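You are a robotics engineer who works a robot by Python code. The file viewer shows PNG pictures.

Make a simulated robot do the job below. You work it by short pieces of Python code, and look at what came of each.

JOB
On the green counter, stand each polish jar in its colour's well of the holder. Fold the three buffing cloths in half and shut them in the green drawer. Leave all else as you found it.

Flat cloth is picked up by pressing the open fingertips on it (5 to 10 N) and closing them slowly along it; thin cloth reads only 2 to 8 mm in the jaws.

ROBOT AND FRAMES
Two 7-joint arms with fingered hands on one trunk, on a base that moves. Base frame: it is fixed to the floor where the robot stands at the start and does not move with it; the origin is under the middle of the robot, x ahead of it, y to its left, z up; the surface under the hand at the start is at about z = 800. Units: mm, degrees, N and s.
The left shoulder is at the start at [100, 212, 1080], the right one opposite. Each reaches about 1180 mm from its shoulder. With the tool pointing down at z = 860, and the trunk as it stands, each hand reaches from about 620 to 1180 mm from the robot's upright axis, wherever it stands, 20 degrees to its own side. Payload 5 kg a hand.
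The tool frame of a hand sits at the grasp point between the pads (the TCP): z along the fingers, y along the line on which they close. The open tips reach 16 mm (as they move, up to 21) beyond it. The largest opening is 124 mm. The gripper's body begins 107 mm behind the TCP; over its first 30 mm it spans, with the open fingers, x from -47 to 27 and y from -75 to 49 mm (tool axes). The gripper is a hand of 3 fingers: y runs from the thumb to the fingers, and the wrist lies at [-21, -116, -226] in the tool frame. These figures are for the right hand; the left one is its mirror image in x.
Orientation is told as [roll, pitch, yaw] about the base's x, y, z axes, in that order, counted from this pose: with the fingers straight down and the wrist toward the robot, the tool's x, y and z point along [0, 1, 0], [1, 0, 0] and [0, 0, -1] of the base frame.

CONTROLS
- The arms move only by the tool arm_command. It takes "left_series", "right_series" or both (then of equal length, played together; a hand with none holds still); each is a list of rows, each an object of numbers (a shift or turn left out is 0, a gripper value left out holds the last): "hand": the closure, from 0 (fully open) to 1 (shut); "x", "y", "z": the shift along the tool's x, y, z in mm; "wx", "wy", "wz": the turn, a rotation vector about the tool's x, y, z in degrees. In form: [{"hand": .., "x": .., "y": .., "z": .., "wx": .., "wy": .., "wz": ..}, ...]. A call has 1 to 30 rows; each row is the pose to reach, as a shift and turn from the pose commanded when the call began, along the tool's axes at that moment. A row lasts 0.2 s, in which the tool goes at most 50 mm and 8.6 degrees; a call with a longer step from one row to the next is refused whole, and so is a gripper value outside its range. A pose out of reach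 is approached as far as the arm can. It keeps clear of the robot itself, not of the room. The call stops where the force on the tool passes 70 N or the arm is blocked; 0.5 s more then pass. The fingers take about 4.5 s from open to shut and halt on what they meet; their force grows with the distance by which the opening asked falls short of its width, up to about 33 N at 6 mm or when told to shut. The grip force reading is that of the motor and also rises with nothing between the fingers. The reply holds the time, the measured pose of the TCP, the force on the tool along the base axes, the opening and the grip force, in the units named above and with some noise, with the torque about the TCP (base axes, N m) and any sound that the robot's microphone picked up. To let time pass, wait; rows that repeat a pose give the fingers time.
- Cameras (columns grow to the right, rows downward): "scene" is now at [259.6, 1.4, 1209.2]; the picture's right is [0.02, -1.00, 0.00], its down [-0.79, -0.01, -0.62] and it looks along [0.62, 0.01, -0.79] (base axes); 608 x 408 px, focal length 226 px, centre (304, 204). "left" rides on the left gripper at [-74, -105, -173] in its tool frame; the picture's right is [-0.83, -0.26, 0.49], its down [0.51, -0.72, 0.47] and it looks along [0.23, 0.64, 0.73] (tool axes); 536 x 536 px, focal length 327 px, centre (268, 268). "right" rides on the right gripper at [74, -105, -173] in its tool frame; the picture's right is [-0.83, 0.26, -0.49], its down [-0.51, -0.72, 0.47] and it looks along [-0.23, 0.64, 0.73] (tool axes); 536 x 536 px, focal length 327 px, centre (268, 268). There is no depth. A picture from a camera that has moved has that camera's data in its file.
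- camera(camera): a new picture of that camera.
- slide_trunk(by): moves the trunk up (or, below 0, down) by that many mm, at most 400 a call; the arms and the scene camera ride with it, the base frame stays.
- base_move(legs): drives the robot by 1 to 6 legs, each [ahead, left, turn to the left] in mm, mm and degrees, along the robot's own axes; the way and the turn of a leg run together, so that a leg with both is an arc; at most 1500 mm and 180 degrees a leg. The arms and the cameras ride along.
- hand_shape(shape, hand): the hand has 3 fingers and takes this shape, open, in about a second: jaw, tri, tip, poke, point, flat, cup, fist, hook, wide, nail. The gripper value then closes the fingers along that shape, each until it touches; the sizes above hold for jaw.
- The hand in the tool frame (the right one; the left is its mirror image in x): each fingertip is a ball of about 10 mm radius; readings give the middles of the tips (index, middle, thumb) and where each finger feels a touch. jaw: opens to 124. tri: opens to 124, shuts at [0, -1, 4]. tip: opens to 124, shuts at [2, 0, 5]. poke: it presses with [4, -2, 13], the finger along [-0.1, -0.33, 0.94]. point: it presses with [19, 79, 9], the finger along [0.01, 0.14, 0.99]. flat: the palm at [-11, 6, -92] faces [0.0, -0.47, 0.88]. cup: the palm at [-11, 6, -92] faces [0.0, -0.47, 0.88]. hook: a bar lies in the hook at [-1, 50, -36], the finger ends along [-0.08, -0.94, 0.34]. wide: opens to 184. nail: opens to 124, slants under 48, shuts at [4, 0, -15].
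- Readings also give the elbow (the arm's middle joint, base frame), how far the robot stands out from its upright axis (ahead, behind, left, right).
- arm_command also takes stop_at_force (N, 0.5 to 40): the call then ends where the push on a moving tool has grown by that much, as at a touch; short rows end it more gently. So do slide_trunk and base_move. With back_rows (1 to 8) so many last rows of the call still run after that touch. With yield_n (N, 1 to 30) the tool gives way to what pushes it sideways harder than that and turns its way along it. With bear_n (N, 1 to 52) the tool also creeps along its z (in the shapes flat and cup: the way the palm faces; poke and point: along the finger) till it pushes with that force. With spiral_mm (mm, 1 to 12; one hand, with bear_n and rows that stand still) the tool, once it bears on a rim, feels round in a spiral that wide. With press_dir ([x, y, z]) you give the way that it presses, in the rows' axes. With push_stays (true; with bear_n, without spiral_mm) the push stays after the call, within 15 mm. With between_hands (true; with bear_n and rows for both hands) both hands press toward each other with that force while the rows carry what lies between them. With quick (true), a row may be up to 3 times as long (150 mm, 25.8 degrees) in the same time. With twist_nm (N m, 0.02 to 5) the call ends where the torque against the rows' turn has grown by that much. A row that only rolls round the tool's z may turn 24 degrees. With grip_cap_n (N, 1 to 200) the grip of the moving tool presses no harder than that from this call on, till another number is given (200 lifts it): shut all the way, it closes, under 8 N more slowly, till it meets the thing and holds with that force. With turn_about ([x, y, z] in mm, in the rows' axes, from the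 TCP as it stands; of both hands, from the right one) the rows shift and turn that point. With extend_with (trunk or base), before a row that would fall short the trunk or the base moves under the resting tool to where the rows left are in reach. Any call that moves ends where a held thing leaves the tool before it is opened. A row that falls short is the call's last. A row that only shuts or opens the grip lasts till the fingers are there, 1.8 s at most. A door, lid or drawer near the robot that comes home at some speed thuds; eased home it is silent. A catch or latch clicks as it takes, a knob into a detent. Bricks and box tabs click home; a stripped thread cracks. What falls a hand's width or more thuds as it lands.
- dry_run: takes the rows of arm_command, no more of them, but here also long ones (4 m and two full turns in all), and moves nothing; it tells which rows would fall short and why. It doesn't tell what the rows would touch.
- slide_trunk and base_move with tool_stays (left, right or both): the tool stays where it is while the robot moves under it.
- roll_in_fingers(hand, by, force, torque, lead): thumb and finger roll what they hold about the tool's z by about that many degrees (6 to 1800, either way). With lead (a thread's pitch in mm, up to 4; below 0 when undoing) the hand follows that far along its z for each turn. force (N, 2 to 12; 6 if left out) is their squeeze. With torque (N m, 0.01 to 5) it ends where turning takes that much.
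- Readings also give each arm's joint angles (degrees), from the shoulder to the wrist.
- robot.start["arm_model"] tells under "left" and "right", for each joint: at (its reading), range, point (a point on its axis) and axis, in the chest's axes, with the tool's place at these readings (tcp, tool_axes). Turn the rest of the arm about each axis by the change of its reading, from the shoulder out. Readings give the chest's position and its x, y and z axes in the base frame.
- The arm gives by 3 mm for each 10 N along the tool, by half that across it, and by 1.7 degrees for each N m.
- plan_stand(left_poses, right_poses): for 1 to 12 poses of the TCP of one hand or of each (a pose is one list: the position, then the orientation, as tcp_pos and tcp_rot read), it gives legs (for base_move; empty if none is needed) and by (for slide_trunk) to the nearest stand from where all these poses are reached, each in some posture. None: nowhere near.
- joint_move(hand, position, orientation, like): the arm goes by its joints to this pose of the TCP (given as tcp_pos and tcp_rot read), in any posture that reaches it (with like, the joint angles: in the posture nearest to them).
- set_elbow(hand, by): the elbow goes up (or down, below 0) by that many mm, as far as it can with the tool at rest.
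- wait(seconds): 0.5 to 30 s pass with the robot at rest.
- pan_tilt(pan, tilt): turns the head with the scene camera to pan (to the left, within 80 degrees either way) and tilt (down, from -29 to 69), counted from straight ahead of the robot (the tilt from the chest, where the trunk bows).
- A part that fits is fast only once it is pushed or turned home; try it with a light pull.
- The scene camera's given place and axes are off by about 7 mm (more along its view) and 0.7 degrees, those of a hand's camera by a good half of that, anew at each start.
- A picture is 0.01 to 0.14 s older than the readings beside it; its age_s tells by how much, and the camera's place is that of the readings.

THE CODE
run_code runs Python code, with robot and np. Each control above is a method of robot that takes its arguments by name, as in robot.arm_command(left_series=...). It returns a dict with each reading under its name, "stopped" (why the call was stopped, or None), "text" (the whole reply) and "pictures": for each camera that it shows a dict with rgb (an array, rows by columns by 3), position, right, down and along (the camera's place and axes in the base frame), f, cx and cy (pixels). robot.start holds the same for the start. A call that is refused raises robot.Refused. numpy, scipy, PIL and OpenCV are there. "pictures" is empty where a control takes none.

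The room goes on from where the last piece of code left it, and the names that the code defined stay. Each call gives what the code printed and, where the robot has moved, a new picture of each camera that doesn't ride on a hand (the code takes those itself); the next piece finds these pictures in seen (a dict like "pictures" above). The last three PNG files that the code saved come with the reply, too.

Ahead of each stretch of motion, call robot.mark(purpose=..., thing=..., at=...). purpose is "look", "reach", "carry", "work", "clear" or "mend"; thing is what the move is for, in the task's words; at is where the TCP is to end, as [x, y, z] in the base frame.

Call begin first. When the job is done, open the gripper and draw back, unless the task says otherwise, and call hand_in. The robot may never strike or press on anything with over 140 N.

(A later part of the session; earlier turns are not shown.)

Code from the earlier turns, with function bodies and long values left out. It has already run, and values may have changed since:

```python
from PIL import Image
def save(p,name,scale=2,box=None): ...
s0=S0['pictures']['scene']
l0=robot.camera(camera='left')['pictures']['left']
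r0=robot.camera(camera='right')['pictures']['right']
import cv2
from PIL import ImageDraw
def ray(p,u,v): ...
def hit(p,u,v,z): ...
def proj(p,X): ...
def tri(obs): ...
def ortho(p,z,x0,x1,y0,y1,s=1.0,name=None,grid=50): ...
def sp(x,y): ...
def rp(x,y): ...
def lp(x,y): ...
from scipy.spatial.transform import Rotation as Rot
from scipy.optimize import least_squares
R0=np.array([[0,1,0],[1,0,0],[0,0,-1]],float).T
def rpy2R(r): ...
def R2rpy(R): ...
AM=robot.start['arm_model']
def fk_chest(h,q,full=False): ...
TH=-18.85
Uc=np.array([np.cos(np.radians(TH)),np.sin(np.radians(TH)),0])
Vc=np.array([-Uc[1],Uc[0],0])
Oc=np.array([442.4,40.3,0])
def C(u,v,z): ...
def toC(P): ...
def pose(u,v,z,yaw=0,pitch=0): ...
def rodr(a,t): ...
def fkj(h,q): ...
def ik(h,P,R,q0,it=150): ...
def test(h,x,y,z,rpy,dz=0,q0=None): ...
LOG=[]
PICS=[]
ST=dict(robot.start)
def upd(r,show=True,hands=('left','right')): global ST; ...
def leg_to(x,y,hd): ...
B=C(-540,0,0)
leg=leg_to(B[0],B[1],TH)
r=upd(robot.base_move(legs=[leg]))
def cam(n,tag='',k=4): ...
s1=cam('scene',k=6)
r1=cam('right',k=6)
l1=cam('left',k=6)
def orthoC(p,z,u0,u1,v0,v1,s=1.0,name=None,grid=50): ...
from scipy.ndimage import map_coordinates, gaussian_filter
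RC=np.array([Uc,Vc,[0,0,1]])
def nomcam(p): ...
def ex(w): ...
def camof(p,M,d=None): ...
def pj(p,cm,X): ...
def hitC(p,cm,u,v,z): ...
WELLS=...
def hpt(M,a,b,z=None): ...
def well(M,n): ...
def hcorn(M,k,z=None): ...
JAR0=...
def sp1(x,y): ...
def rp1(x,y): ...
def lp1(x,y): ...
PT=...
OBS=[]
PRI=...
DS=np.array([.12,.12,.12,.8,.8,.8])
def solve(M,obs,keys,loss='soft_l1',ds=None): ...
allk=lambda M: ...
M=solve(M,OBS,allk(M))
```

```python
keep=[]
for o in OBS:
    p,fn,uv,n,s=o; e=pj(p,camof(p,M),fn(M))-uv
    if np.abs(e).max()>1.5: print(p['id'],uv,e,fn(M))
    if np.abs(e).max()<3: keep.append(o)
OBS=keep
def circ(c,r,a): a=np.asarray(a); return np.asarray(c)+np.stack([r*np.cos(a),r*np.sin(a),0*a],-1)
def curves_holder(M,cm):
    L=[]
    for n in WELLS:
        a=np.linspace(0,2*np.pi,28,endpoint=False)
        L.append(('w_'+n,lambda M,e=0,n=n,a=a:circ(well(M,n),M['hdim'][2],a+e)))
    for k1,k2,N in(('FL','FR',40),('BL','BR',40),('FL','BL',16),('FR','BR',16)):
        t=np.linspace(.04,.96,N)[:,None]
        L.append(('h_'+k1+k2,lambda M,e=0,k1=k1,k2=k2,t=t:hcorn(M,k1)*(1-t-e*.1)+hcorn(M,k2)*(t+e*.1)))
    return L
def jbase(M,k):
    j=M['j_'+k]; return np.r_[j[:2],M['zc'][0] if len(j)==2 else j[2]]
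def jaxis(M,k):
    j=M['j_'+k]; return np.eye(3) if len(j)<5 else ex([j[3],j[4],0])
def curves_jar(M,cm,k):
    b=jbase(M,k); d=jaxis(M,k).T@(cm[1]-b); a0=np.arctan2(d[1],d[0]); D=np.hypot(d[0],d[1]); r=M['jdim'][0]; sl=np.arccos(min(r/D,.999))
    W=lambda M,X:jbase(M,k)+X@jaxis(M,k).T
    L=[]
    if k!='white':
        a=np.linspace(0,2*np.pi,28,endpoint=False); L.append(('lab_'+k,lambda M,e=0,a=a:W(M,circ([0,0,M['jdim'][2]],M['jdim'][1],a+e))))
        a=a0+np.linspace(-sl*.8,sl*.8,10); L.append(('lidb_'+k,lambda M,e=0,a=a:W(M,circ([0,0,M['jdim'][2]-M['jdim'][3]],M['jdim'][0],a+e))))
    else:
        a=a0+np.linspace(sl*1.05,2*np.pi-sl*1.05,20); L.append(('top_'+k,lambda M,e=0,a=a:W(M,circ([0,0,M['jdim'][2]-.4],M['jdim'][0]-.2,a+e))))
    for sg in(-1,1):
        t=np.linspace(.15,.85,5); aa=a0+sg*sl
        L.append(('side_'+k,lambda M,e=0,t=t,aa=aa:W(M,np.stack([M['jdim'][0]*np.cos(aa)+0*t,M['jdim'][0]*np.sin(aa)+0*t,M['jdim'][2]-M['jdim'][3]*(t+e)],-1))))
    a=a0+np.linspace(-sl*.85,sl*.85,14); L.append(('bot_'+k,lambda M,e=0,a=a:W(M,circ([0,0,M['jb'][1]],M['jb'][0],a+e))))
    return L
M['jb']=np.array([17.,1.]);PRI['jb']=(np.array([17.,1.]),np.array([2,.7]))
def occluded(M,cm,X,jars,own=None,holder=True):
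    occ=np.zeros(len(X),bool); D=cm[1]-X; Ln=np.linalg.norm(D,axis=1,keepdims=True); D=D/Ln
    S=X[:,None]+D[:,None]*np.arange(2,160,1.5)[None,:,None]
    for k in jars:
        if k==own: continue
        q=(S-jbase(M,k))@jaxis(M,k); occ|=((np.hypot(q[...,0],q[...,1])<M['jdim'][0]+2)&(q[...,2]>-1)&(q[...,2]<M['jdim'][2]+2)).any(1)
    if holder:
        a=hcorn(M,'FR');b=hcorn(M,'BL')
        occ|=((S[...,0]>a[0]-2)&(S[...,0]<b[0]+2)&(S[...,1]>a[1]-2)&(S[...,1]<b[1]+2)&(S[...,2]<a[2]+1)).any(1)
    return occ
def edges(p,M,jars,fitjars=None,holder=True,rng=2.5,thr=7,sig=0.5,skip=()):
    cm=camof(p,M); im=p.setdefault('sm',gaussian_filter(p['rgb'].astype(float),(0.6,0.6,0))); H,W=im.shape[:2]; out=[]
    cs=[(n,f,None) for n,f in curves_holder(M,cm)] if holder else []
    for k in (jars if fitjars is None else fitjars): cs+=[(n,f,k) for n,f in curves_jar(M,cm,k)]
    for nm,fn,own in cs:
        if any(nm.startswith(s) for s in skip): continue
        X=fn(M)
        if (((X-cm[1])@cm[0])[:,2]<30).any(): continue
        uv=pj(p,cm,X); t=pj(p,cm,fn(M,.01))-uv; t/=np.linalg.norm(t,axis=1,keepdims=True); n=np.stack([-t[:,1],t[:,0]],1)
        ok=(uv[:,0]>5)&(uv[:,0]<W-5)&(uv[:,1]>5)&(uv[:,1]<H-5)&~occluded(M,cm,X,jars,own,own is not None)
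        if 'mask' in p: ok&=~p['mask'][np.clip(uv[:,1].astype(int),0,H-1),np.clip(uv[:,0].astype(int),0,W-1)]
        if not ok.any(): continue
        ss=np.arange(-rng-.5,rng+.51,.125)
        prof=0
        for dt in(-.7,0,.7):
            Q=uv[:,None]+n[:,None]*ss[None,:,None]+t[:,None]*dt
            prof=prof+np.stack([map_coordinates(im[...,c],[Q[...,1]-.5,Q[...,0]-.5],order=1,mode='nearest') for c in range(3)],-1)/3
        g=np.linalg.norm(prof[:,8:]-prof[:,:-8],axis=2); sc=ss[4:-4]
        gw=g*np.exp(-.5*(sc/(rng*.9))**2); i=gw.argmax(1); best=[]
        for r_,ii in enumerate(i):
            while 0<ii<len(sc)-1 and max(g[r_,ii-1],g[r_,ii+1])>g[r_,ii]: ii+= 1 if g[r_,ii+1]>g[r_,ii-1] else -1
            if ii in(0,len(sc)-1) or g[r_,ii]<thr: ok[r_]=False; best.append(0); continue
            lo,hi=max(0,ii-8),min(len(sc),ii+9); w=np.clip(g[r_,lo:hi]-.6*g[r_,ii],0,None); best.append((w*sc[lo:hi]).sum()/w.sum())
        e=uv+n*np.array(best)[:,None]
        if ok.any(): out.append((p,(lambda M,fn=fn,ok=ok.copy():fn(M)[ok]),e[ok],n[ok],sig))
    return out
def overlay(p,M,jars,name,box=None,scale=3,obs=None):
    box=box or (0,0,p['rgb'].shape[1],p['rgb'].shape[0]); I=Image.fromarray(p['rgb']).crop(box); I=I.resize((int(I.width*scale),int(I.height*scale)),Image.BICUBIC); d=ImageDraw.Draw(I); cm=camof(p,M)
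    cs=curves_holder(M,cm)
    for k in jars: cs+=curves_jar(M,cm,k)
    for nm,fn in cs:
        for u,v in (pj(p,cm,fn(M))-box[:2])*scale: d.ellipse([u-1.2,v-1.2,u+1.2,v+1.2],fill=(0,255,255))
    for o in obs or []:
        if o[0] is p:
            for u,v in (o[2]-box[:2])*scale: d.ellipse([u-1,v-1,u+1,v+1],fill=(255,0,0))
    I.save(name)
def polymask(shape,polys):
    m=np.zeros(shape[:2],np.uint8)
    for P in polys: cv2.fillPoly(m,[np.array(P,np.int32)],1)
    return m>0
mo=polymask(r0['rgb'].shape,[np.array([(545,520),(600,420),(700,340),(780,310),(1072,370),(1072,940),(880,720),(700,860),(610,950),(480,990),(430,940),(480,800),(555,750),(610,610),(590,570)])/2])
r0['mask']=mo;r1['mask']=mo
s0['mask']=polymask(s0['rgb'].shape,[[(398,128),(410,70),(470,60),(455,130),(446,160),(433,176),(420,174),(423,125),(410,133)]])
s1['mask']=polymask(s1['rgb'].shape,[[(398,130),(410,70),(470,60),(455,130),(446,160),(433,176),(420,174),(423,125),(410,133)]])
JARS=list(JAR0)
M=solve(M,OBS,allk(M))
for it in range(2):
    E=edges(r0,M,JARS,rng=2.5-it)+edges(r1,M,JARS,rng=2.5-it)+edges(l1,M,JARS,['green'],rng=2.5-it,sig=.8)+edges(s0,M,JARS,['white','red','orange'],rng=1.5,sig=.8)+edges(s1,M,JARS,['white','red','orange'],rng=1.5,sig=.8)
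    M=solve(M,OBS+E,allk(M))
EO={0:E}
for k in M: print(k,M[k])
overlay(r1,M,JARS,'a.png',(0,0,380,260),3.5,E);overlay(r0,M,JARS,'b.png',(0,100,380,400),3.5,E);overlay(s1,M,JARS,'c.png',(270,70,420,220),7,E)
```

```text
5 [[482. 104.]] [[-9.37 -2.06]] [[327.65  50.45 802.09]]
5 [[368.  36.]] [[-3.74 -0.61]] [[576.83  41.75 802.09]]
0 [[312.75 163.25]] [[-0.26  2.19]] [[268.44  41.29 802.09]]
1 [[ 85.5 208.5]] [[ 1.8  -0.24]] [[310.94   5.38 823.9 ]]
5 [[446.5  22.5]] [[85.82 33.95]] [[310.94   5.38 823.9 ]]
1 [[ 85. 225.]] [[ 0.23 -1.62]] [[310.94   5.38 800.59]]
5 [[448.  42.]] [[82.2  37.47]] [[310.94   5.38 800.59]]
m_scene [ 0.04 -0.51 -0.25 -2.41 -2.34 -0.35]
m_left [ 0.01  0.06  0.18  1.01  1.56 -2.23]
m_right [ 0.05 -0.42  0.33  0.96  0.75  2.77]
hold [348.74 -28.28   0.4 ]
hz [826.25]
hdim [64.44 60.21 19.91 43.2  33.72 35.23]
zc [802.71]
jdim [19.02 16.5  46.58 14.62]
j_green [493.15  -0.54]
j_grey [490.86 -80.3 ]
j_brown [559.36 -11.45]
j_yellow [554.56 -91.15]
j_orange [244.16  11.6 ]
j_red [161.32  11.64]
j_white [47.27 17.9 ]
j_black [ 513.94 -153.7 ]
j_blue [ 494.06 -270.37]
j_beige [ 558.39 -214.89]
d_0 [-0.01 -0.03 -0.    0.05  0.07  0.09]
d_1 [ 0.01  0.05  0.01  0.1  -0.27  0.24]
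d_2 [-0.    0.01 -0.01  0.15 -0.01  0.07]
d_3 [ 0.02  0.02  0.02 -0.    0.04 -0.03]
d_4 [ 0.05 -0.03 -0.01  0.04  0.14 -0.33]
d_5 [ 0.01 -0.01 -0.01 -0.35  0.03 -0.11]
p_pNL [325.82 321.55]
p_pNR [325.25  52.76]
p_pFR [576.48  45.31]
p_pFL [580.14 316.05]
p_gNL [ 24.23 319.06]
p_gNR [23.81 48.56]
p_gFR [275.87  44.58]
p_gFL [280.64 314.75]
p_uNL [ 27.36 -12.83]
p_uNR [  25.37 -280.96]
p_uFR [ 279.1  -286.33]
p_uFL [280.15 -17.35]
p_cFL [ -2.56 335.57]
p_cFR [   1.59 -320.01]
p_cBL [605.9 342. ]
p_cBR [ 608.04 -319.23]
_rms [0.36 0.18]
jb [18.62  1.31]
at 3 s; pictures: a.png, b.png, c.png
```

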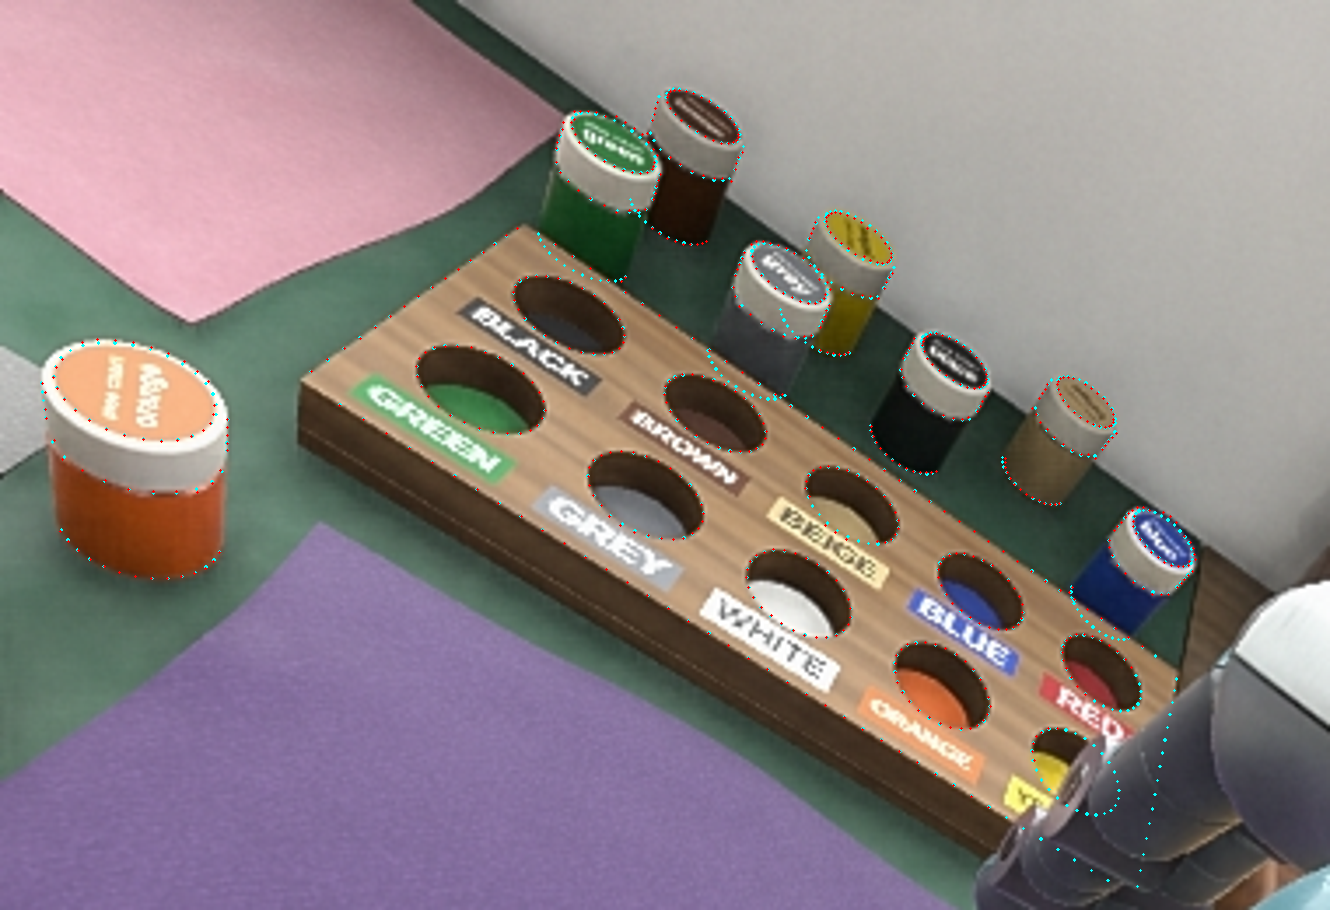

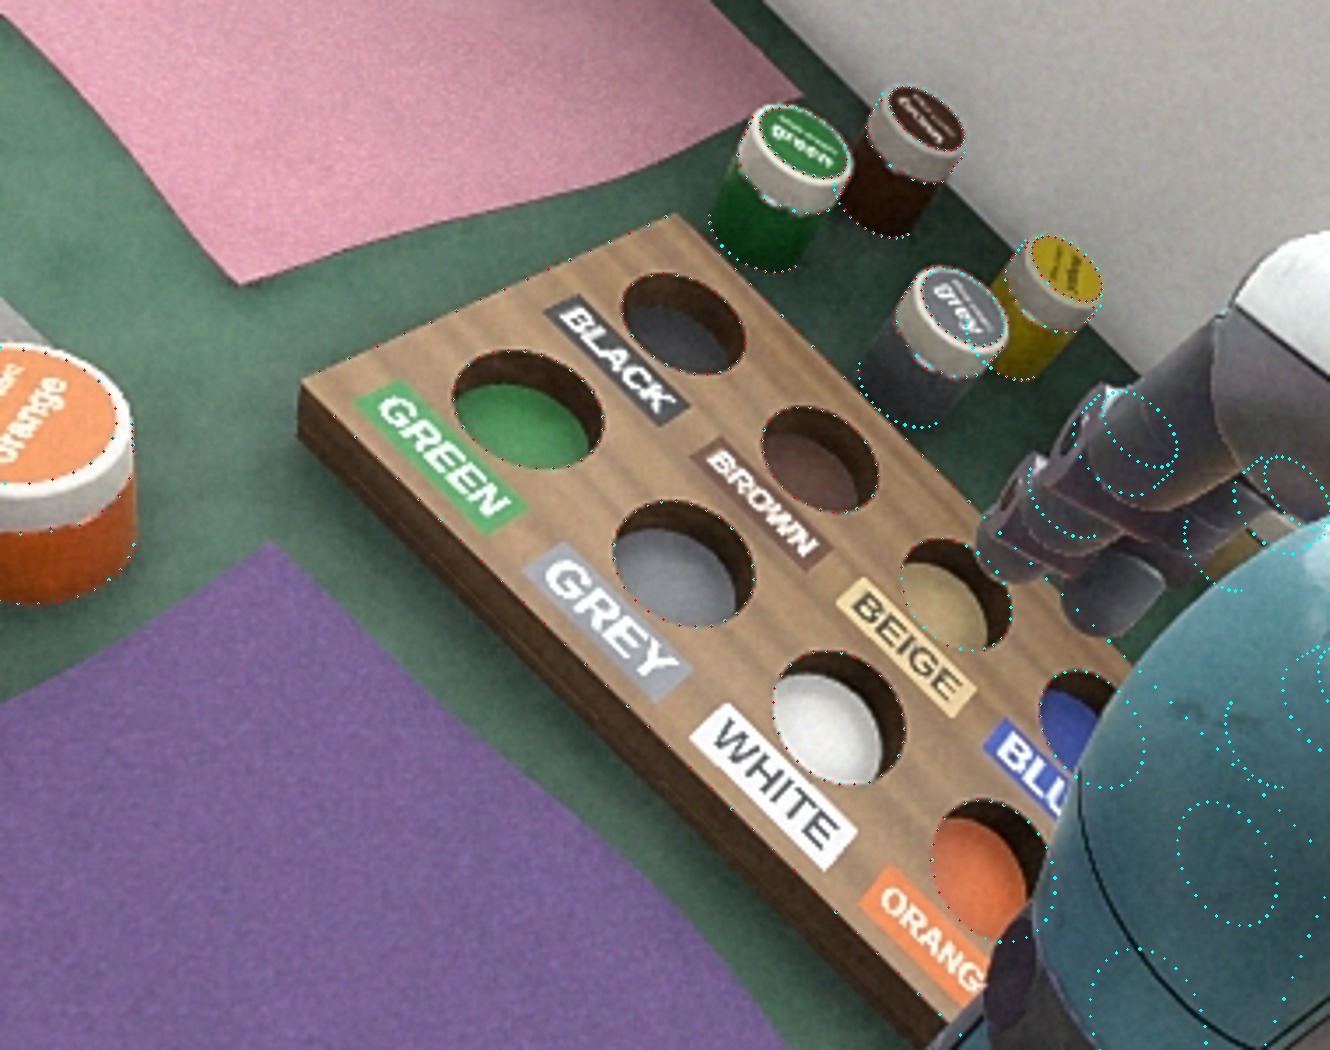

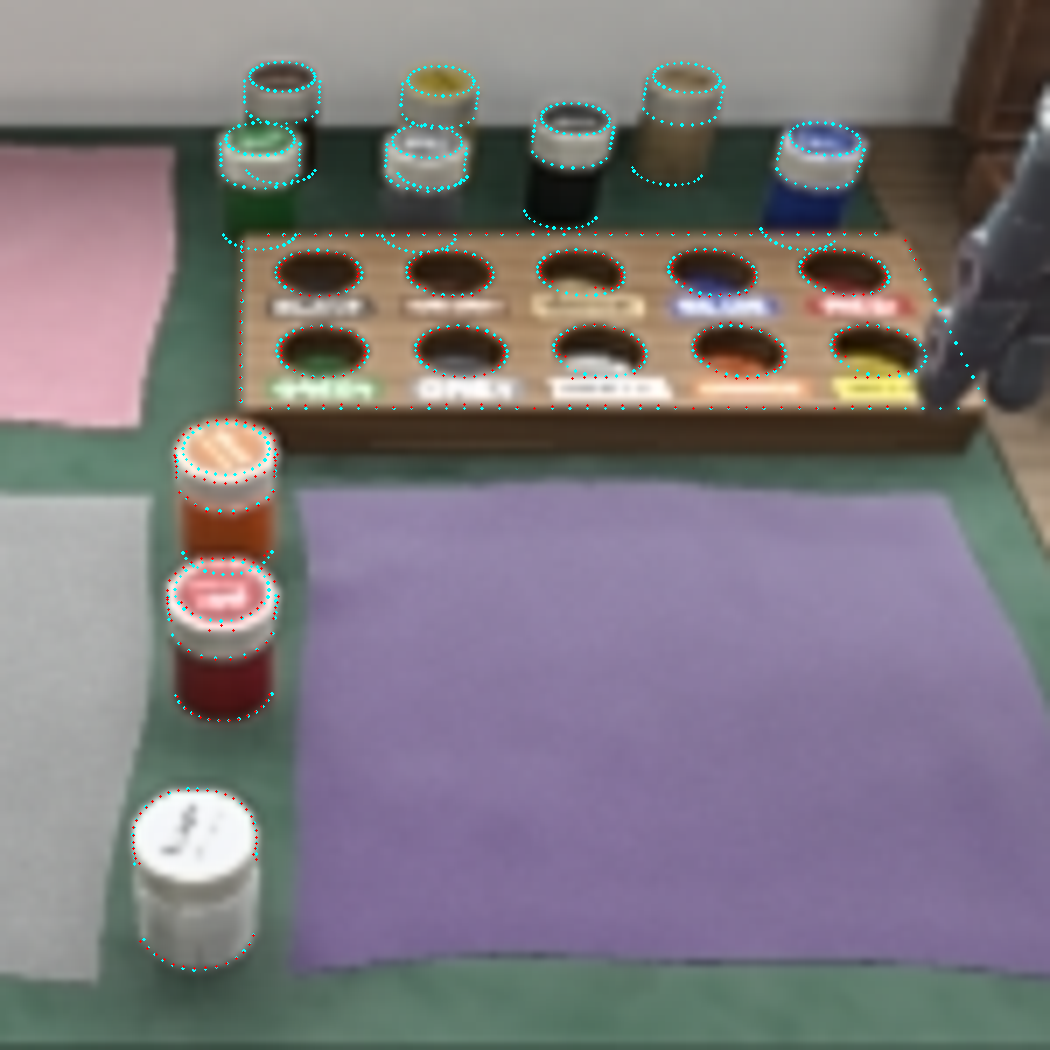

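```python
from scipy.spatial.transform import Slerp
def Rz(a): return ex([0,0,a])
def ori(yaw=0,tilt=0,pitch=0): return Rz(yaw)@R0@ex([0,-tilt,0])@ex([-pitch,0,0])   # C frame; pitch>0: fingers lean toward tool +y
def now(h): return toC(np.array(ST[h+'_tcp_pos'])),RC@rpy2R(ST[h+'_tcp_rot'])
def toB(P): return [float(x) for x in C(*P)]
def mark(pu,th,P): robot.mark(purpose=pu,thing=th,at=toB(P))
def g2h(g): return float(np.clip(1-g/123.5,0,1))
def bez(ctrl,t):
    P=np.repeat(np.array(ctrl,float)[None],len(t),0); t=np.asarray(t)[:,None,None]
    while P.shape[1]>1: P=P[:,:-1]*(1-t)+P[:,1:]*t
    return P[:,0]
def rounded(pts,rad=40,n=400):
    pts=[np.array(p,float) for p in pts]; out=[pts[0][None]]; rad=np.broadcast_to(rad,(max(len(pts)-2,1),))
    for i in range(1,len(pts)-1):
        a,b,c=pts[i-1:i+2]; la,lc=np.linalg.norm(a-b),np.linalg.norm(c-b)
        ra=min(rad[i-1],la*(1 if i==1 else .5)); rc=min(rad[i-1],lc*(1 if i==len(pts)-2 else .5))
        out.append(bez([b+(a-b)/la*ra,b,b+(c-b)/lc*rc],np.linspace(0,1,25)))
    out.append(pts[-1][None]); Q=np.concatenate(out); s=np.r_[0,np.cumsum(np.linalg.norm(np.diff(Q,axis=0),axis=1)+1e-9)]
    ss=np.linspace(0,s[-1],n); return np.stack([np.interp(ss,s,Q[:,k]) for k in range(3)],1),s[-1]
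def prof(n,ramp=.25):
    t=np.linspace(0,1,1001); v=np.minimum(1,np.minimum(t,1-t)/ramp*.85+.15); s=np.r_[0,np.cumsum((v[1:]+v[:-1])/2)]; s/=s[-1]
    return np.interp(np.arange(1,n+1)/n,t,s)
def plan(pts,Ra,Rb,rad=40,step=42,rstep=7.5,rw=(0,1),n=None,nmin=2):
    Q,L=rounded(pts,rad); rv=Rot.from_matrix(Rb@Ra.T).as_rotvec(degrees=True)
    for N in ([n] if n else range(nmin,61)):
        s=prof(N); P=np.stack([np.interp(s,np.linspace(0,1,len(Q)),Q[:,k]) for k in range(3)],1)
        w=np.clip((s-rw[0])/(rw[1]-rw[0]),0,1); w=.5*w+.5*w*w*(3-2*w)
        if np.linalg.norm(np.diff(np.r_[Q[:1],P],axis=0),axis=1).max()<=step and np.diff(np.r_[0,w]).max()*np.linalg.norm(rv)<=rstep: break
    return [(p,ex(rv*x)@Ra) for p,x in zip(P,w)]
def rows(h,poses,hand=None,base=None):
    P0,Rr=base or now(h); out=[]
    for i,(P,R) in enumerate(poses):
        d=Rr.T@(P-P0); w=Rot.from_matrix(Rr.T@R).as_rotvec(degrees=True)
        r=dict(x=d[0],y=d[1],z=d[2],wx=w[0],wy=w[1],wz=w[2])
        hv=hand[i] if isinstance(hand,(list,np.ndarray)) else hand
        if hv is not None: r['hand']=hv
        out.append({k:round(float(v),4 if k=='hand' else 2) for k,v in r.items()})
    return out
def go(h,poses,hand=None,show=True,**kw):
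    return upd(robot.arm_command(**{h+'_series':rows(h,poses,hand)},**kw),show,(h,))
def chest():
    return toC(np.array(ST['chest position'])),RC@np.array(ST['chest axes']).T
def ikC(h,P,R,q0=None,ch=None):
    c,A=ch or chest(); q,e,m,ps=ik(h,A.T@(P-c),A.T@R,ST[h+'_joint angles'] if q0 is None else q0,80)
    return q,e,m,c+A@ps[3],c+A@ps[5]
def triC(obs):
    A=np.zeros((3,3));b=np.zeros(3);L=[]
    for p,u,v in obs:
        R,o=camof(p,M); d=R@np.array([(u-p['cx'])/p['f'],(v-p['cy'])/p['f'],1]); d/=np.linalg.norm(d); K=np.eye(3)-np.outer(d,d);A+=K;b+=K@o;L.append((K,o))
    X=np.linalg.solve(A,b); return X,np.round([np.linalg.norm(K@(X-o)) for K,o in L],1)
print('case lid corner',triC([rp1(938,117),(s1,426,13)]))
print('handle',triC([sp(478,792),sp1(497,682)]),triC([sp(705,870),sp1(722,683)]),triC([sp(490,750),sp1(501,635)]),triC([sp(722,830),sp1(719,636)]))
print('drawer bottom corners',triC([sp(205,660),sp1(164,669)]),triC([sp(1135,987),sp1(1058,674)]))
for nm,P,R in [('white',[47,18,846],ori(45)),('white',[47,18,846],ori(20)),('red',[161,12,846],ori(45)),('wred',[413,-269,880],ori(45)),('blue',[494,-270,846],ori(45)),('beige',[558,-215,846],ori(85,15)),('beige',[558,-215,846],ori(75,20)),('brown',[559,-11,846],ori(85,15)),('wbrown',[413,-88,880],ori(45,15))]:
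    q,e,m,el,wr=ikC('right',np.array(P,float),R); print(nm,q,round(e,1),round(m),el,wr)
P,R=now('right'); ps=plan([P,[161,12,890]],R,ori(45)); print(len(ps),robot.dry_run(right_series=rows('right',ps))['text'])
```

```text
case lid corner (array([ 591.51, -353.58, 1029.68]), array([0.5, 0.5]))
handle (array([ -2.14,  77.81, 709.9 ]), array([1.5, 1.5])) (array([ -1.04, -60.76, 712.05]), array([0.6, 0.6])) (array([ 13.05,  73.12, 740.  ]), array([2.1, 2.1])) (array([ 18.17, -61.12, 731.93]), array([2.9, 2.9]))
drawer bottom corners (array([ 33.06, 318.07, 660.57]), array([1.2, 1.2])) (array([  40.65, -303.61,  652.45]), array([0.3, 0.3]))
white [ 116.63   42.45  -80.75  131.8  -119.49   69.8  -134.06] 0.0 12 [ -72.5  -516.07 1022.11] [ -19.79  -78.95 1071.49]
white [ 125.09   37.81  -89.99  134.5  -127.48   81.69 -101.42] 0.0 9 [ -44.61 -484.61 1071.23] [ -54.52  -41.67 1071.47]
red [ 122.6    40.22  -86.58  115.79 -112.25   60.44 -145.36] 0.0 27 [ -57.01 -501.11 1056.71] [  94.23  -84.94 1071.51]
wred [ 115.77   39.92  -65.85   66.62  -90.34   68.05 -172.  ] 167.8 0 [ -60.76 -501.36 1023.22] [ 352.64 -366.78 1108.54]
blue [ 118.11   24.93  -62.32   36.18  -90.68   68.62 -172.  ] 259.4 0 [   1.71 -393.14 1032.36] [ 442.01 -372.13 1076.9 ]
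beige [ 120.19   13.24  -51.29   18.37  -89.84   75.68 -172.  ] 530.7 0 [  29.75 -302.99 1051.54] [ 471.74 -327.69 1069.42]
beige [ 122.83   10.27  -54.47   11.33  -89.87   66.87 -172.  ] 516.3 0 [  34.67 -277.31 1071.43] [ 475.6  -320.46 1073.78]
brown [ 121.49   -0.17  -55.49   14.31  -90.03   68.16 -172.  ] 488.5 0 [  37.83 -189.78 1059.55] [ 477.22 -133.14 1064.01]
wbrown [ 139.47   30.63 -108.23   80.46  -95.12   44.46 -172.  ] 15.8 0 [ -23.31 -434.4  1166.38] [ 304.5  -143.09 1103.4 ]
10 every row is in reach
right fingertips at the last pose, as now bent (base frame): [[658.0, 39.0, 886.0], [670.0, 17.0, 885.0], [534.0, -32.0, 888.0]]
at 3 s; pictures: scene
```

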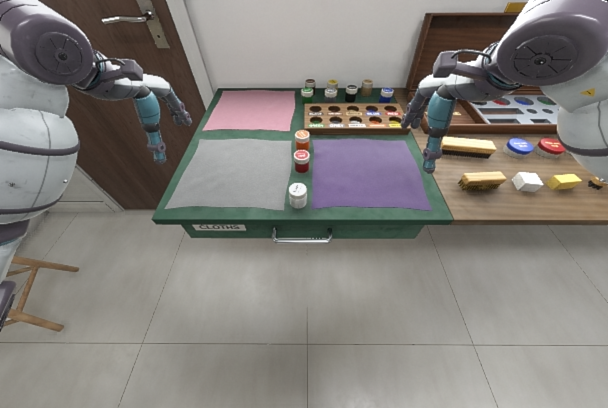

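```python
def ik(h,P,R,q0,it=80):
    rg=np.array(AM[h]['range']);q=np.array(q0,float);mid=rg.mean(1);hw=(rg[:,1]-rg[:,0])/2
    for k in range(it):
        p,r,J,ps=fkj(h,q)
        e=np.r_[P-p,300*Rot.from_matrix(R@r.T).as_rotvec()]
        s=(q-mid)/hw; g=-(s**9)/hw*15 if k<it-15 else 0*s
        free=np.ones(7)
        for _ in range(3):
            Jf=J*free; Jp=Jf.T@np.linalg.inv(Jf@Jf.T+200*np.eye(6)); dq=Jp@e+(np.diag(free)-Jp@Jf)@g
            bad=((q<=rg[:,0]+1e-6)&(dq<0))|((q>=rg[:,1]-1e-6)&(dq>0))
            if not bad.any(): break
            free[bad]=0
        n=np.abs(dq).max()
        if n>0.15: dq*=0.15/n
        q=np.clip(q+np.degrees(dq),rg[:,0],rg[:,1])
    p,r,J,ps=fkj(h,q); e=np.r_[P-p,300*Rot.from_matrix(R@r.T).as_rotvec()]
    return q,np.linalg.norm(e),np.minimum(q-rg[:,0],rg[:,1]-q).min(),ps
def scan(h,P,yaws,tilt=0):
    s=''
    for y in yaws:
        q,e,m,el,wr=ikC(h,np.array(P,float),ori(y,tilt)); s+=f' {y}:'+(f'm{m:.0f}' if e<1 else f'X{e:.0f}')
    return s
for h,yaws in(('right',(-45,-25,0,15,30,45)),('left',(-90,-60,-45,-25,0,25))):
    print(h)
    for k in('white','red','green','black','blue'): print('  jar',k,scan(h,[*M['j_'+k],846],yaws))
    for k in('green','yellow','black','red'): print('  well',k,scan(h,[*well(M,k)[:2],880],yaws))
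for k in('brown','yellow','beige'):
    for t in(15,25):
        print(k,t,'R+',scan('right',[*M['j_'+k],846],(45,60,75),t),'| R-',scan('right',[*M['j_'+k],846],(-60,-75,-90),-t),'| L-',scan('left',[*M['j_'+k],846],(-60,-75,-90),-t))
```

```text
right
  jar white  -45:m18 -25:m14 0:m10 15:m9 30:m10 45:m12
  jar red  -45:m20 -25:m23 0:m25 15:m24 30:m26 45:m23
  jar green  -45:m24 -25:m31 0:m36 15:m21 30:m1 45:X59
  jar black  -45:m32 -25:m36 0:m28 15:m9 30:X35 45:X99
  jar blue  -45:m33 -25:m35 0:m22 15:m2 30:X55 45:X118
  well green  -45:m21 -25:m26 0:m35 15:m37 30:m19 45:m0
  well yellow  -45:m22 -25:m29 0:m35 15:m17 30:X4 45:X68
  well black  -45:m22 -25:m29 0:m38 15:m30 30:m12 45:X29
  well red  -45:m25 -25:m33 0:m30 15:m12 30:X25 45:X87
left
  jar white  -90:m22 -60:m13 -45:m10 -25:m7 0:m7 25:m10
  jar red  -90:m31 -60:m30 -45:m26 -25:m23 0:m19 25:m20
  jar green  -90:X26 -60:m29 -45:m31 -25:m32 0:m31 25:m25
  jar black  -90:X61 -60:X18 -45:m12 -25:m17 0:m15 25:m3
  jar blue  -90:X75 -60:X32 -45:X19 -25:X6 0:X9 25:X32
  well green  -90:m27 -60:m33 -45:m33 -25:m29 0:m21 25:m13
  well yellow  -90:m16 -60:m21 -45:m21 -25:m21 0:m18 25:m13
  well black  -90:m26 -60:m34 -45:m35 -25:m33 0:m25 25:m14
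  well red  -90:X17 -60:m15 -45:m17 -25:m17 0:m13 25:m6
brown 15 R+  45:X57 60:X115 75:X62 | R-  -60:m18 -75:X16 -90:X42 | L-  -60:m22 -75:X11 -90:X34
brown 25 R+  45:X33 60:X80 75:X48 | R-  -60:m27 -75:m18 -90:X16 | L-  -60:m28 -75:m27 -90:X2
yellow 15 R+  45:X67 60:X112 75:X60 | R-  -60:m30 -75:m20 -90:X21 | L-  -60:X2 -75:X18 -90:X39
yellow 25 R+  45:X36 60:X75 75:X46 | R-  -60:m32 -75:m30 -90:m19 | L-  -60:m22 -75:m20 -90:X9
beige 15 R+  45:X92 60:X121 75:X65 | R-  -60:m34 -75:m33 -90:X4 | L-  -60:X36 -75:X48 -90:X68
beige 25 R+  45:X52 60:X84 75:X46 | R-  -60:m30 -75:m32 -90:m30 | L-  -60:X18 -75:X24 -90:X41
at 3 s; pictures: none, as the robot has not moved
```

```python
ZG=M['zc'][0]+M['jdim'][2]-7.5+4
def gpose(xy,R,z=None,off=(-2.5,-1.0,4.)):
    # TCP so that the point 'off' (tool frame, between the tips) is on the jar's axis at the lid's mid height
    return np.r_[xy[:2],(ZG-4 if z is None else z)]-R@np.array(off)
P,R=now('right'); Rg=ori(-30); G=gpose(M['j_orange'],Rg)
mark('reach','orange polish jar',G)
ps=plan([P,G+[0,0,68],G+[0,0,32]],R,Rg,rad=60,n=12)
r=go('right',ps,g2h(56)); print(r['right_fingertips'],G)
NID=6
def shot(n='right',tag=''):
    global NID
    p=cam(n,tag,k=1); p['id']=NID; M['d_%d'%NID]=np.zeros(6); NID+=1; return p
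r2=shot(); overlay(r2,M,JARS,'a.png',None,2)
s2=shot('scene'); save(s2,'b.png',5,(220,0,420,200))
```

```text
t 5.5 stopped: None
  right C [246.1  13.3 877.2] rot [-0.4, 0.0, -48.9] F [0.2, -0.2, -0.2] gap 56.0 gf 0.0 q [127.0, 22.6, -88.1, 101.8, -124.7, 102.9, -76.4]
  extra {"right joints allow a turn about the tool's z of": [280.0, -80.0]}
[[7.2, 38.0, 5.3], [-15.1, 37.9, 5.3], [0.1, -39.7, 2.2]] [246.28  13.27 845.79]
at 6 s; pictures: scene, a.png, b.png
```

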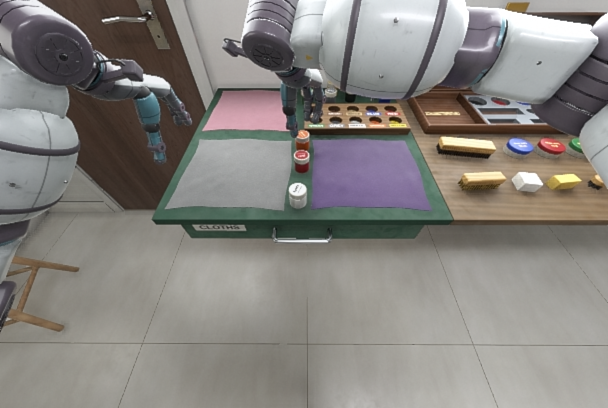

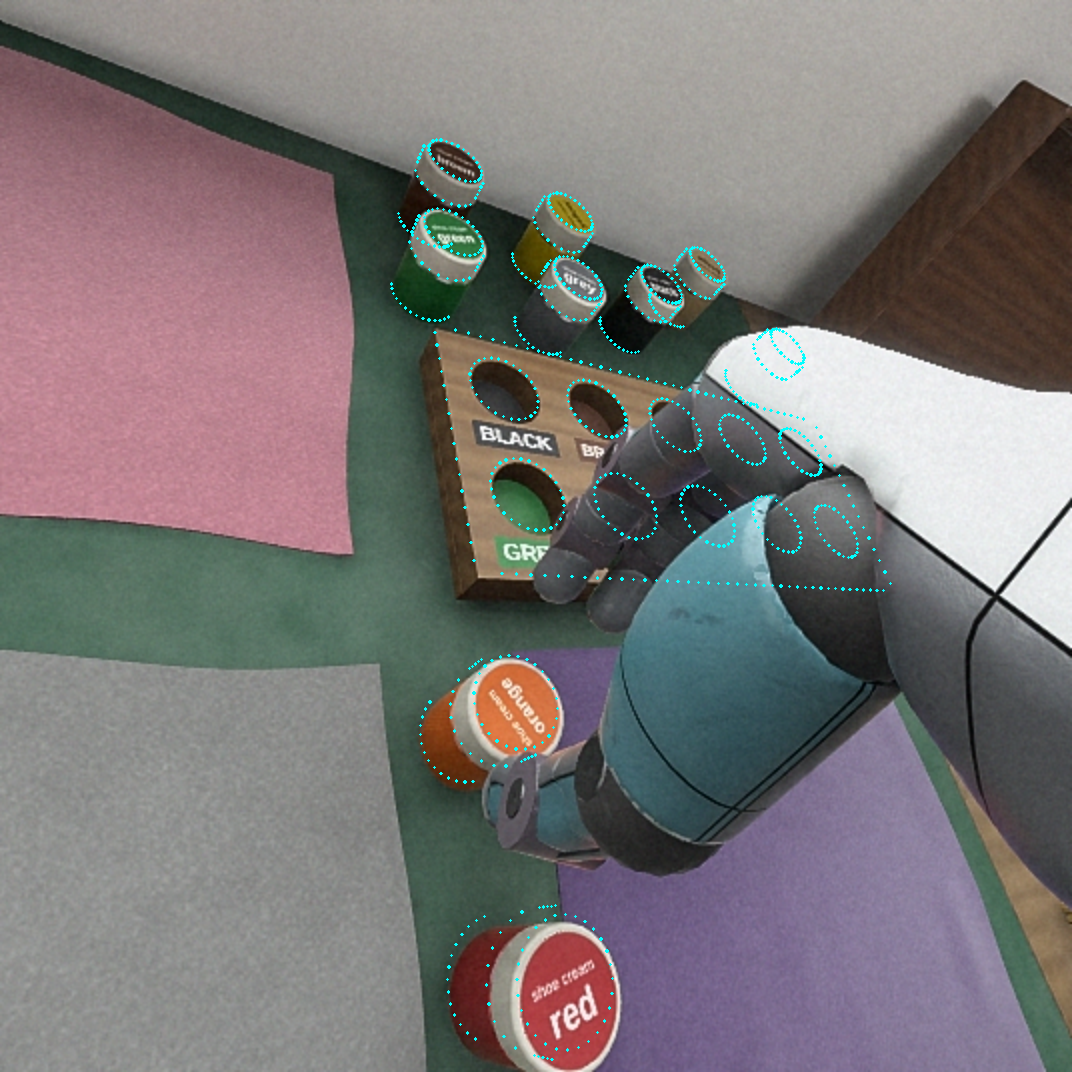

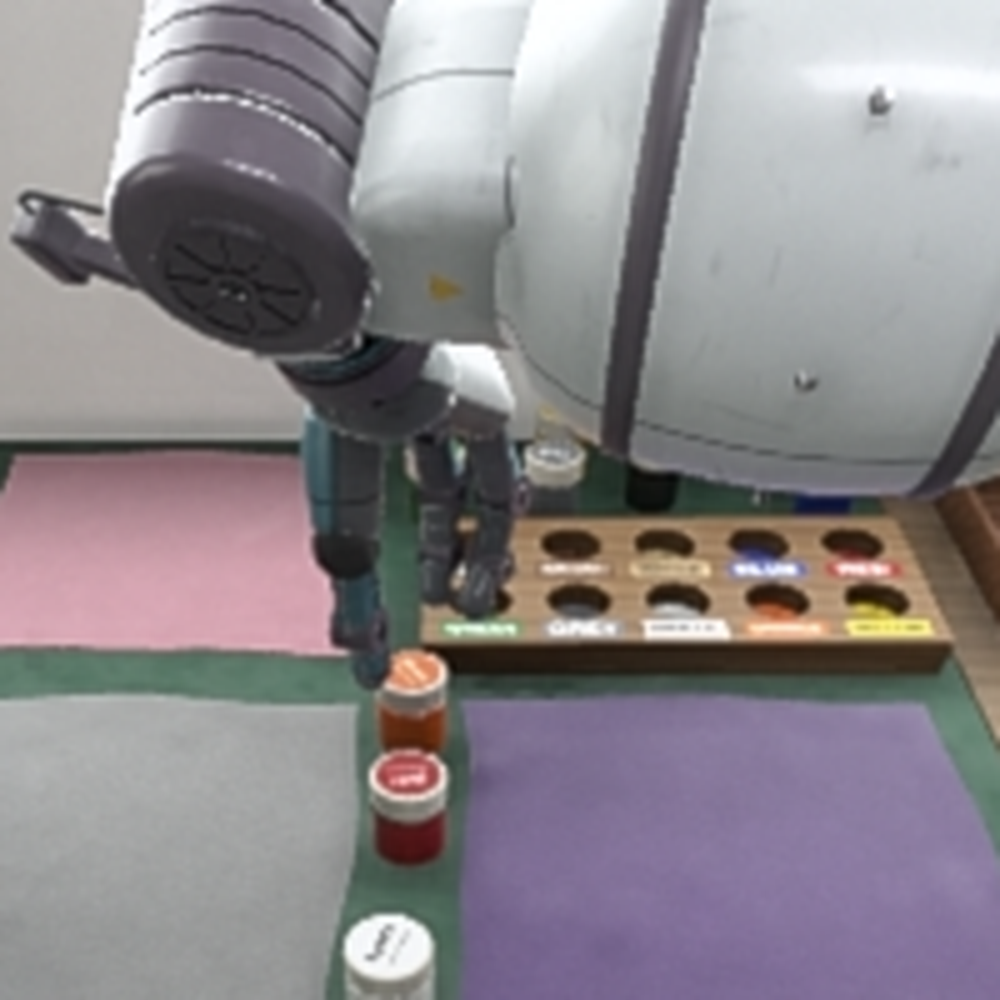

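```python
def hmask(shape,gap):
    if gap>45: P=[(522,570),(560,490),(600,430),(690,360),(740,322),(800,315),(1072,375),(1072,930),(890,700),(720,865),(650,888),(495,862),(472,800),(490,750),(575,730),(605,645),(575,615)]
    else: P=[(515,600),(545,520),(590,440),(690,360),(740,322),(800,315),(1072,375),(1072,930),(890,700),(720,865),(650,888),(500,850),(478,780),(490,725),(570,715),(600,660),(560,640)]
    return polymask(shape,[np.array(P)/2])
r2['mask']=hmask(r2['rgb'].shape,56)
def addpt(p,u,v,fn,s=.6,L=None): (OBS if L is None else L).append((p,(lambda M,fn=fn:np.asarray(fn(M))[None]),np.array([[u,v]]),None,s))
cl=lambda k:(lambda M:np.r_[M['p_'+k],M['zc'][0]+(0 if k[0]=='c' else 1.5)])
jt=lambda k:(lambda M:jbase(M,k)+[0,0,M['jdim'][2]])
addpt(r2,333/2,175/2,cl('pFR'));addpt(r2,353/2,555/2,cl('pNR'));addpt(r2,380/2,663/2,cl('gFR'))
addpt(l1,482,104,cl('pNR'));addpt(l1,368,36,cl('pFR'));addpt(l1,446.5,22.5,lambda M:hcorn(M,'BL'))
addpt(r2,436/2,331/2,lambda M:hcorn(M,'BL'));addpt(r2,476/2,579/2,lambda M:hcorn(M,'FL'));addpt(r2,457/2,599/2,lambda M:hcorn(M,'FL',M['zc'][0]))
addpt(r2,566/2,997/2,jt('red'),.3);addpt(r2,516/2,708/2,jt('orange'),.3)
s2['mask']=polymask(s2['rgb'].shape,[[(220,0),(608,0),(608,140),(400,104),(325,100),(325,126),(300,126),(298,140),(280,138)]])
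M=solve(M,OBS+EO[0],allk(M))
def refit(sets,its=2,keys=None,base=None):
    global M
    for it in range(its):
        for p,kw in sets: EO[p['id']]=edges(p,M,p.get('jars',JARS),**{**dict(rng=2.5 if it==0 else 1.5),**kw})
        M=solve(M,(OBS if base is None else base)+sum([EO[p['id']] for p,kw in sets],[]),keys or allk(M))
SETS=[(r0,{}),(r1,{}),(l1,dict(fitjars=['green'],sig=.8)),(s0,dict(fitjars=['white','red','orange'],rng=1.5,sig=1.2)),(s1,dict(fitjars=['white','red','orange'],rng=1.5,sig=1.2)),(r2,{})]
for p,kw in SETS: p['jars']=list(JARS)
refit(SETS,3)
for k in M: print(k,M[k])
overlay(r2,M,JARS,'a.png',(170,50,400,536),2.8,EO[r2['id']])
cm=camof(r2,M);P,R=now('right')
print('tips px',2*pj(r2,cm,P+np.array(ST['right_fingertips'])@R.T))
```

```text
m_scene [ 0.14 -0.56 -0.37 -3.73 -2.06  1.46]
m_left [-0.09 -0.03  0.08  0.78  1.73 -2.5 ]
m_right [ 0.1  -0.48  0.25 -0.86 -1.23  3.23]
hold [347.81 -25.83   0.51]
hz [827.4]
hdim [64.07 59.9  19.84 43.03 33.39 35.01]
zc [804.26]
jdim [18.92 16.36 45.86 14.42]
j_green [491.51   2.07]
j_grey [489.29 -77.5 ]
j_brown [557.56  -8.49]
j_yellow [552.99 -87.87]
j_orange [243.81  13.82]
j_red [159.77  13.65]
j_white [47.01 19.46]
j_black [ 512.87 -150.17]
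j_blue [ 493.03 -266.57]
j_beige [ 556.81 -211.1 ]
d_0 [-0.01 -0.04  0.   -0.04  0.19  0.11]
d_1 [ 0.02  0.05  0.01 -0.04 -0.22  0.37]
d_2 [ 0.    0.   -0.01  0.08  0.06  0.06]
d_3 [ 0.02  0.03  0.02  0.05 -0.06 -0.09]
d_4 [ 0.05 -0.02  0.   -0.15  0.19 -0.13]
d_5 [ 0.01 -0.    0.   -0.32 -0.04 -0.09]
p_pNL [323.69 322.15]
p_pNR [323.56  53.99]
p_pFR [574.59  48.64]
p_pFL [576.62 317.46]
p_gNL [ 23.03 318.36]
p_gNR [23.32 49.75]
p_gFR [275.74  46.16]
p_gFL [278.85 315.27]
p_uNL [ 27.   -11.22]
p_uNR [  26.44 -277.82]
p_uFR [ 278.63 -282.61]
p_uFL [279.33 -15.21]
p_cFL [ -3.63 334.66]
p_cFR [   2.16 -316.44]
p_cBL [602.2  343.35]
p_cBR [ 605.97 -314.69]
_rms [0.36 0.19]
jb [18.6   0.78]
d_6 [-0.02  0.01 -0.01  0.43 -0.13 -0.33]
d_7 [0. 0. 0. 0. 0. 0.]
tips px [[560.42 582.34]
 [610.77 612.33]
 [520.32 802.22]]
at 6 s; pictures: a.png
```

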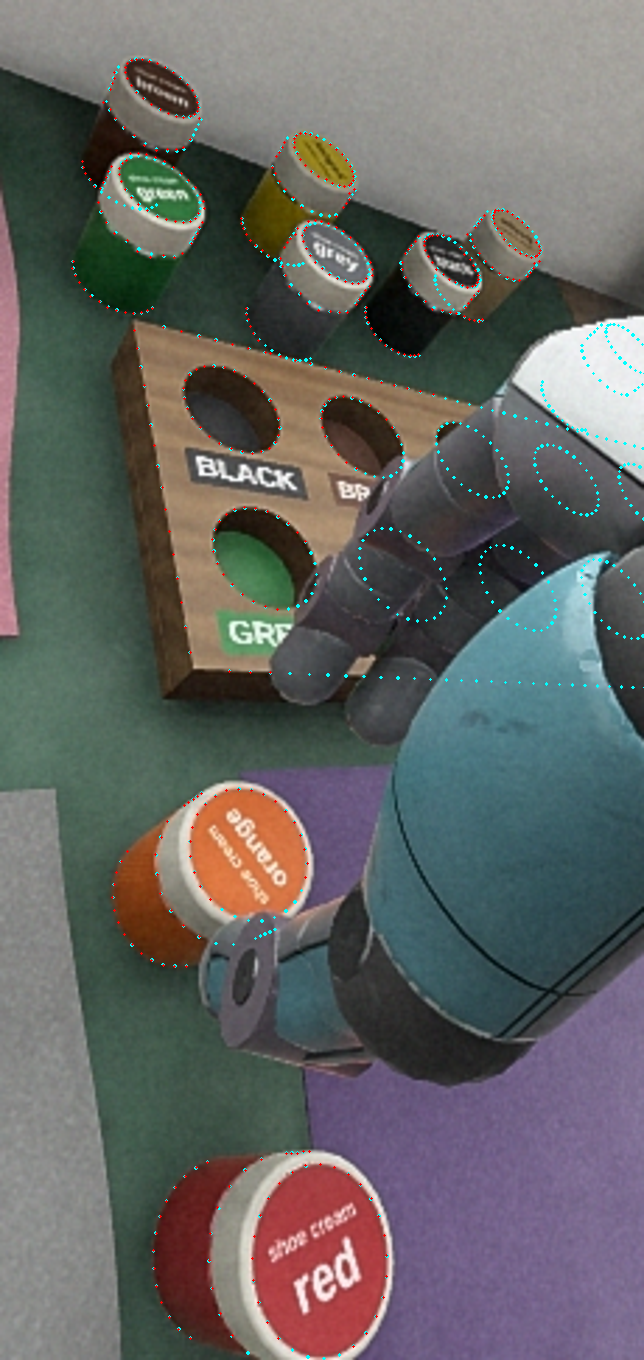

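```python
ZG=M['zc'][0]+M['jdim'][2]-7.5+4
P,R=now('right'); G=gpose(M['j_orange'],Rg); print(G)
mark('reach','orange polish jar',G)
ps=plan([P,G],R,Rg,n=3)
r=go('right',ps+ps[-1:]*2,[g2h(56)]*4+[1.0],grip_cap_n=12); print(r['right_fingertips'],r['text'][-600:])
r3=shot(); overlay(r3,M,JARS,'a.png',(150,150,400,480),4)
```

```text
[245.92  15.48 846.62]
t 8.6 stopped: None
  right C [245.8  15.1 846.6] rot [0.3, -0.1, -48.9] F [0.0, -0.1, 0.0] gap 30.1 gf 9.4 q [125.0, 22.7, -89.5, 102.2, -127.0, 101.1, -74.9]
  extra {'left_mean force': [-0.13, -0.16, -0.2], 'right_mean force': [0.08, -0.14, 0.14], 'right_touch': [[4.9, 14.3, 4.7], [-12.2, 13.3, 4.4], [-0.2, -21.1, 4.0]], "right joints allow a turn about the tool's z of": [280.0, -80.0]}
[[8.9, 20.7, 4.7], [-15.9, 21.0, 4.2], [-0.6, -30.3, 3.0]] t_fingertips: [[8.9, 20.7, 4.7], [-15.9, 21.0, 4.2], [-0.6, -30.3, 3.0]]
right_touch: [[4.9, 14.3, 4.7], [-12.2, 13.3, 4.4], [-0.2, -21.1, 4.0]]
right_joint angles: [125.0, 22.7, -89.5, 102.2, -127.0, 101.1, -74.9]
right_elbow: [333.1, -316.0, 1069.9]
right joints allow a turn about the tool's z of: [280.0, -80.0]
trunk travel left (down, up): [-269.0, 294.0]
robot x, y, heading: [-62.7, 214.9, -19.6]
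stands out: [840.0, 300.0, 650.0, 430.0]
chest position: [12.0, 184.6, 1093.1]
chest axes: [[0.758, -0.2705, -0.5936], [0.3361, 0.9418, 0.0], [0.559, -0.1995, 0.8048]]
head pan, tilt: [1.0, 52.0]
at 9 s; pictures: scene, a.png
```

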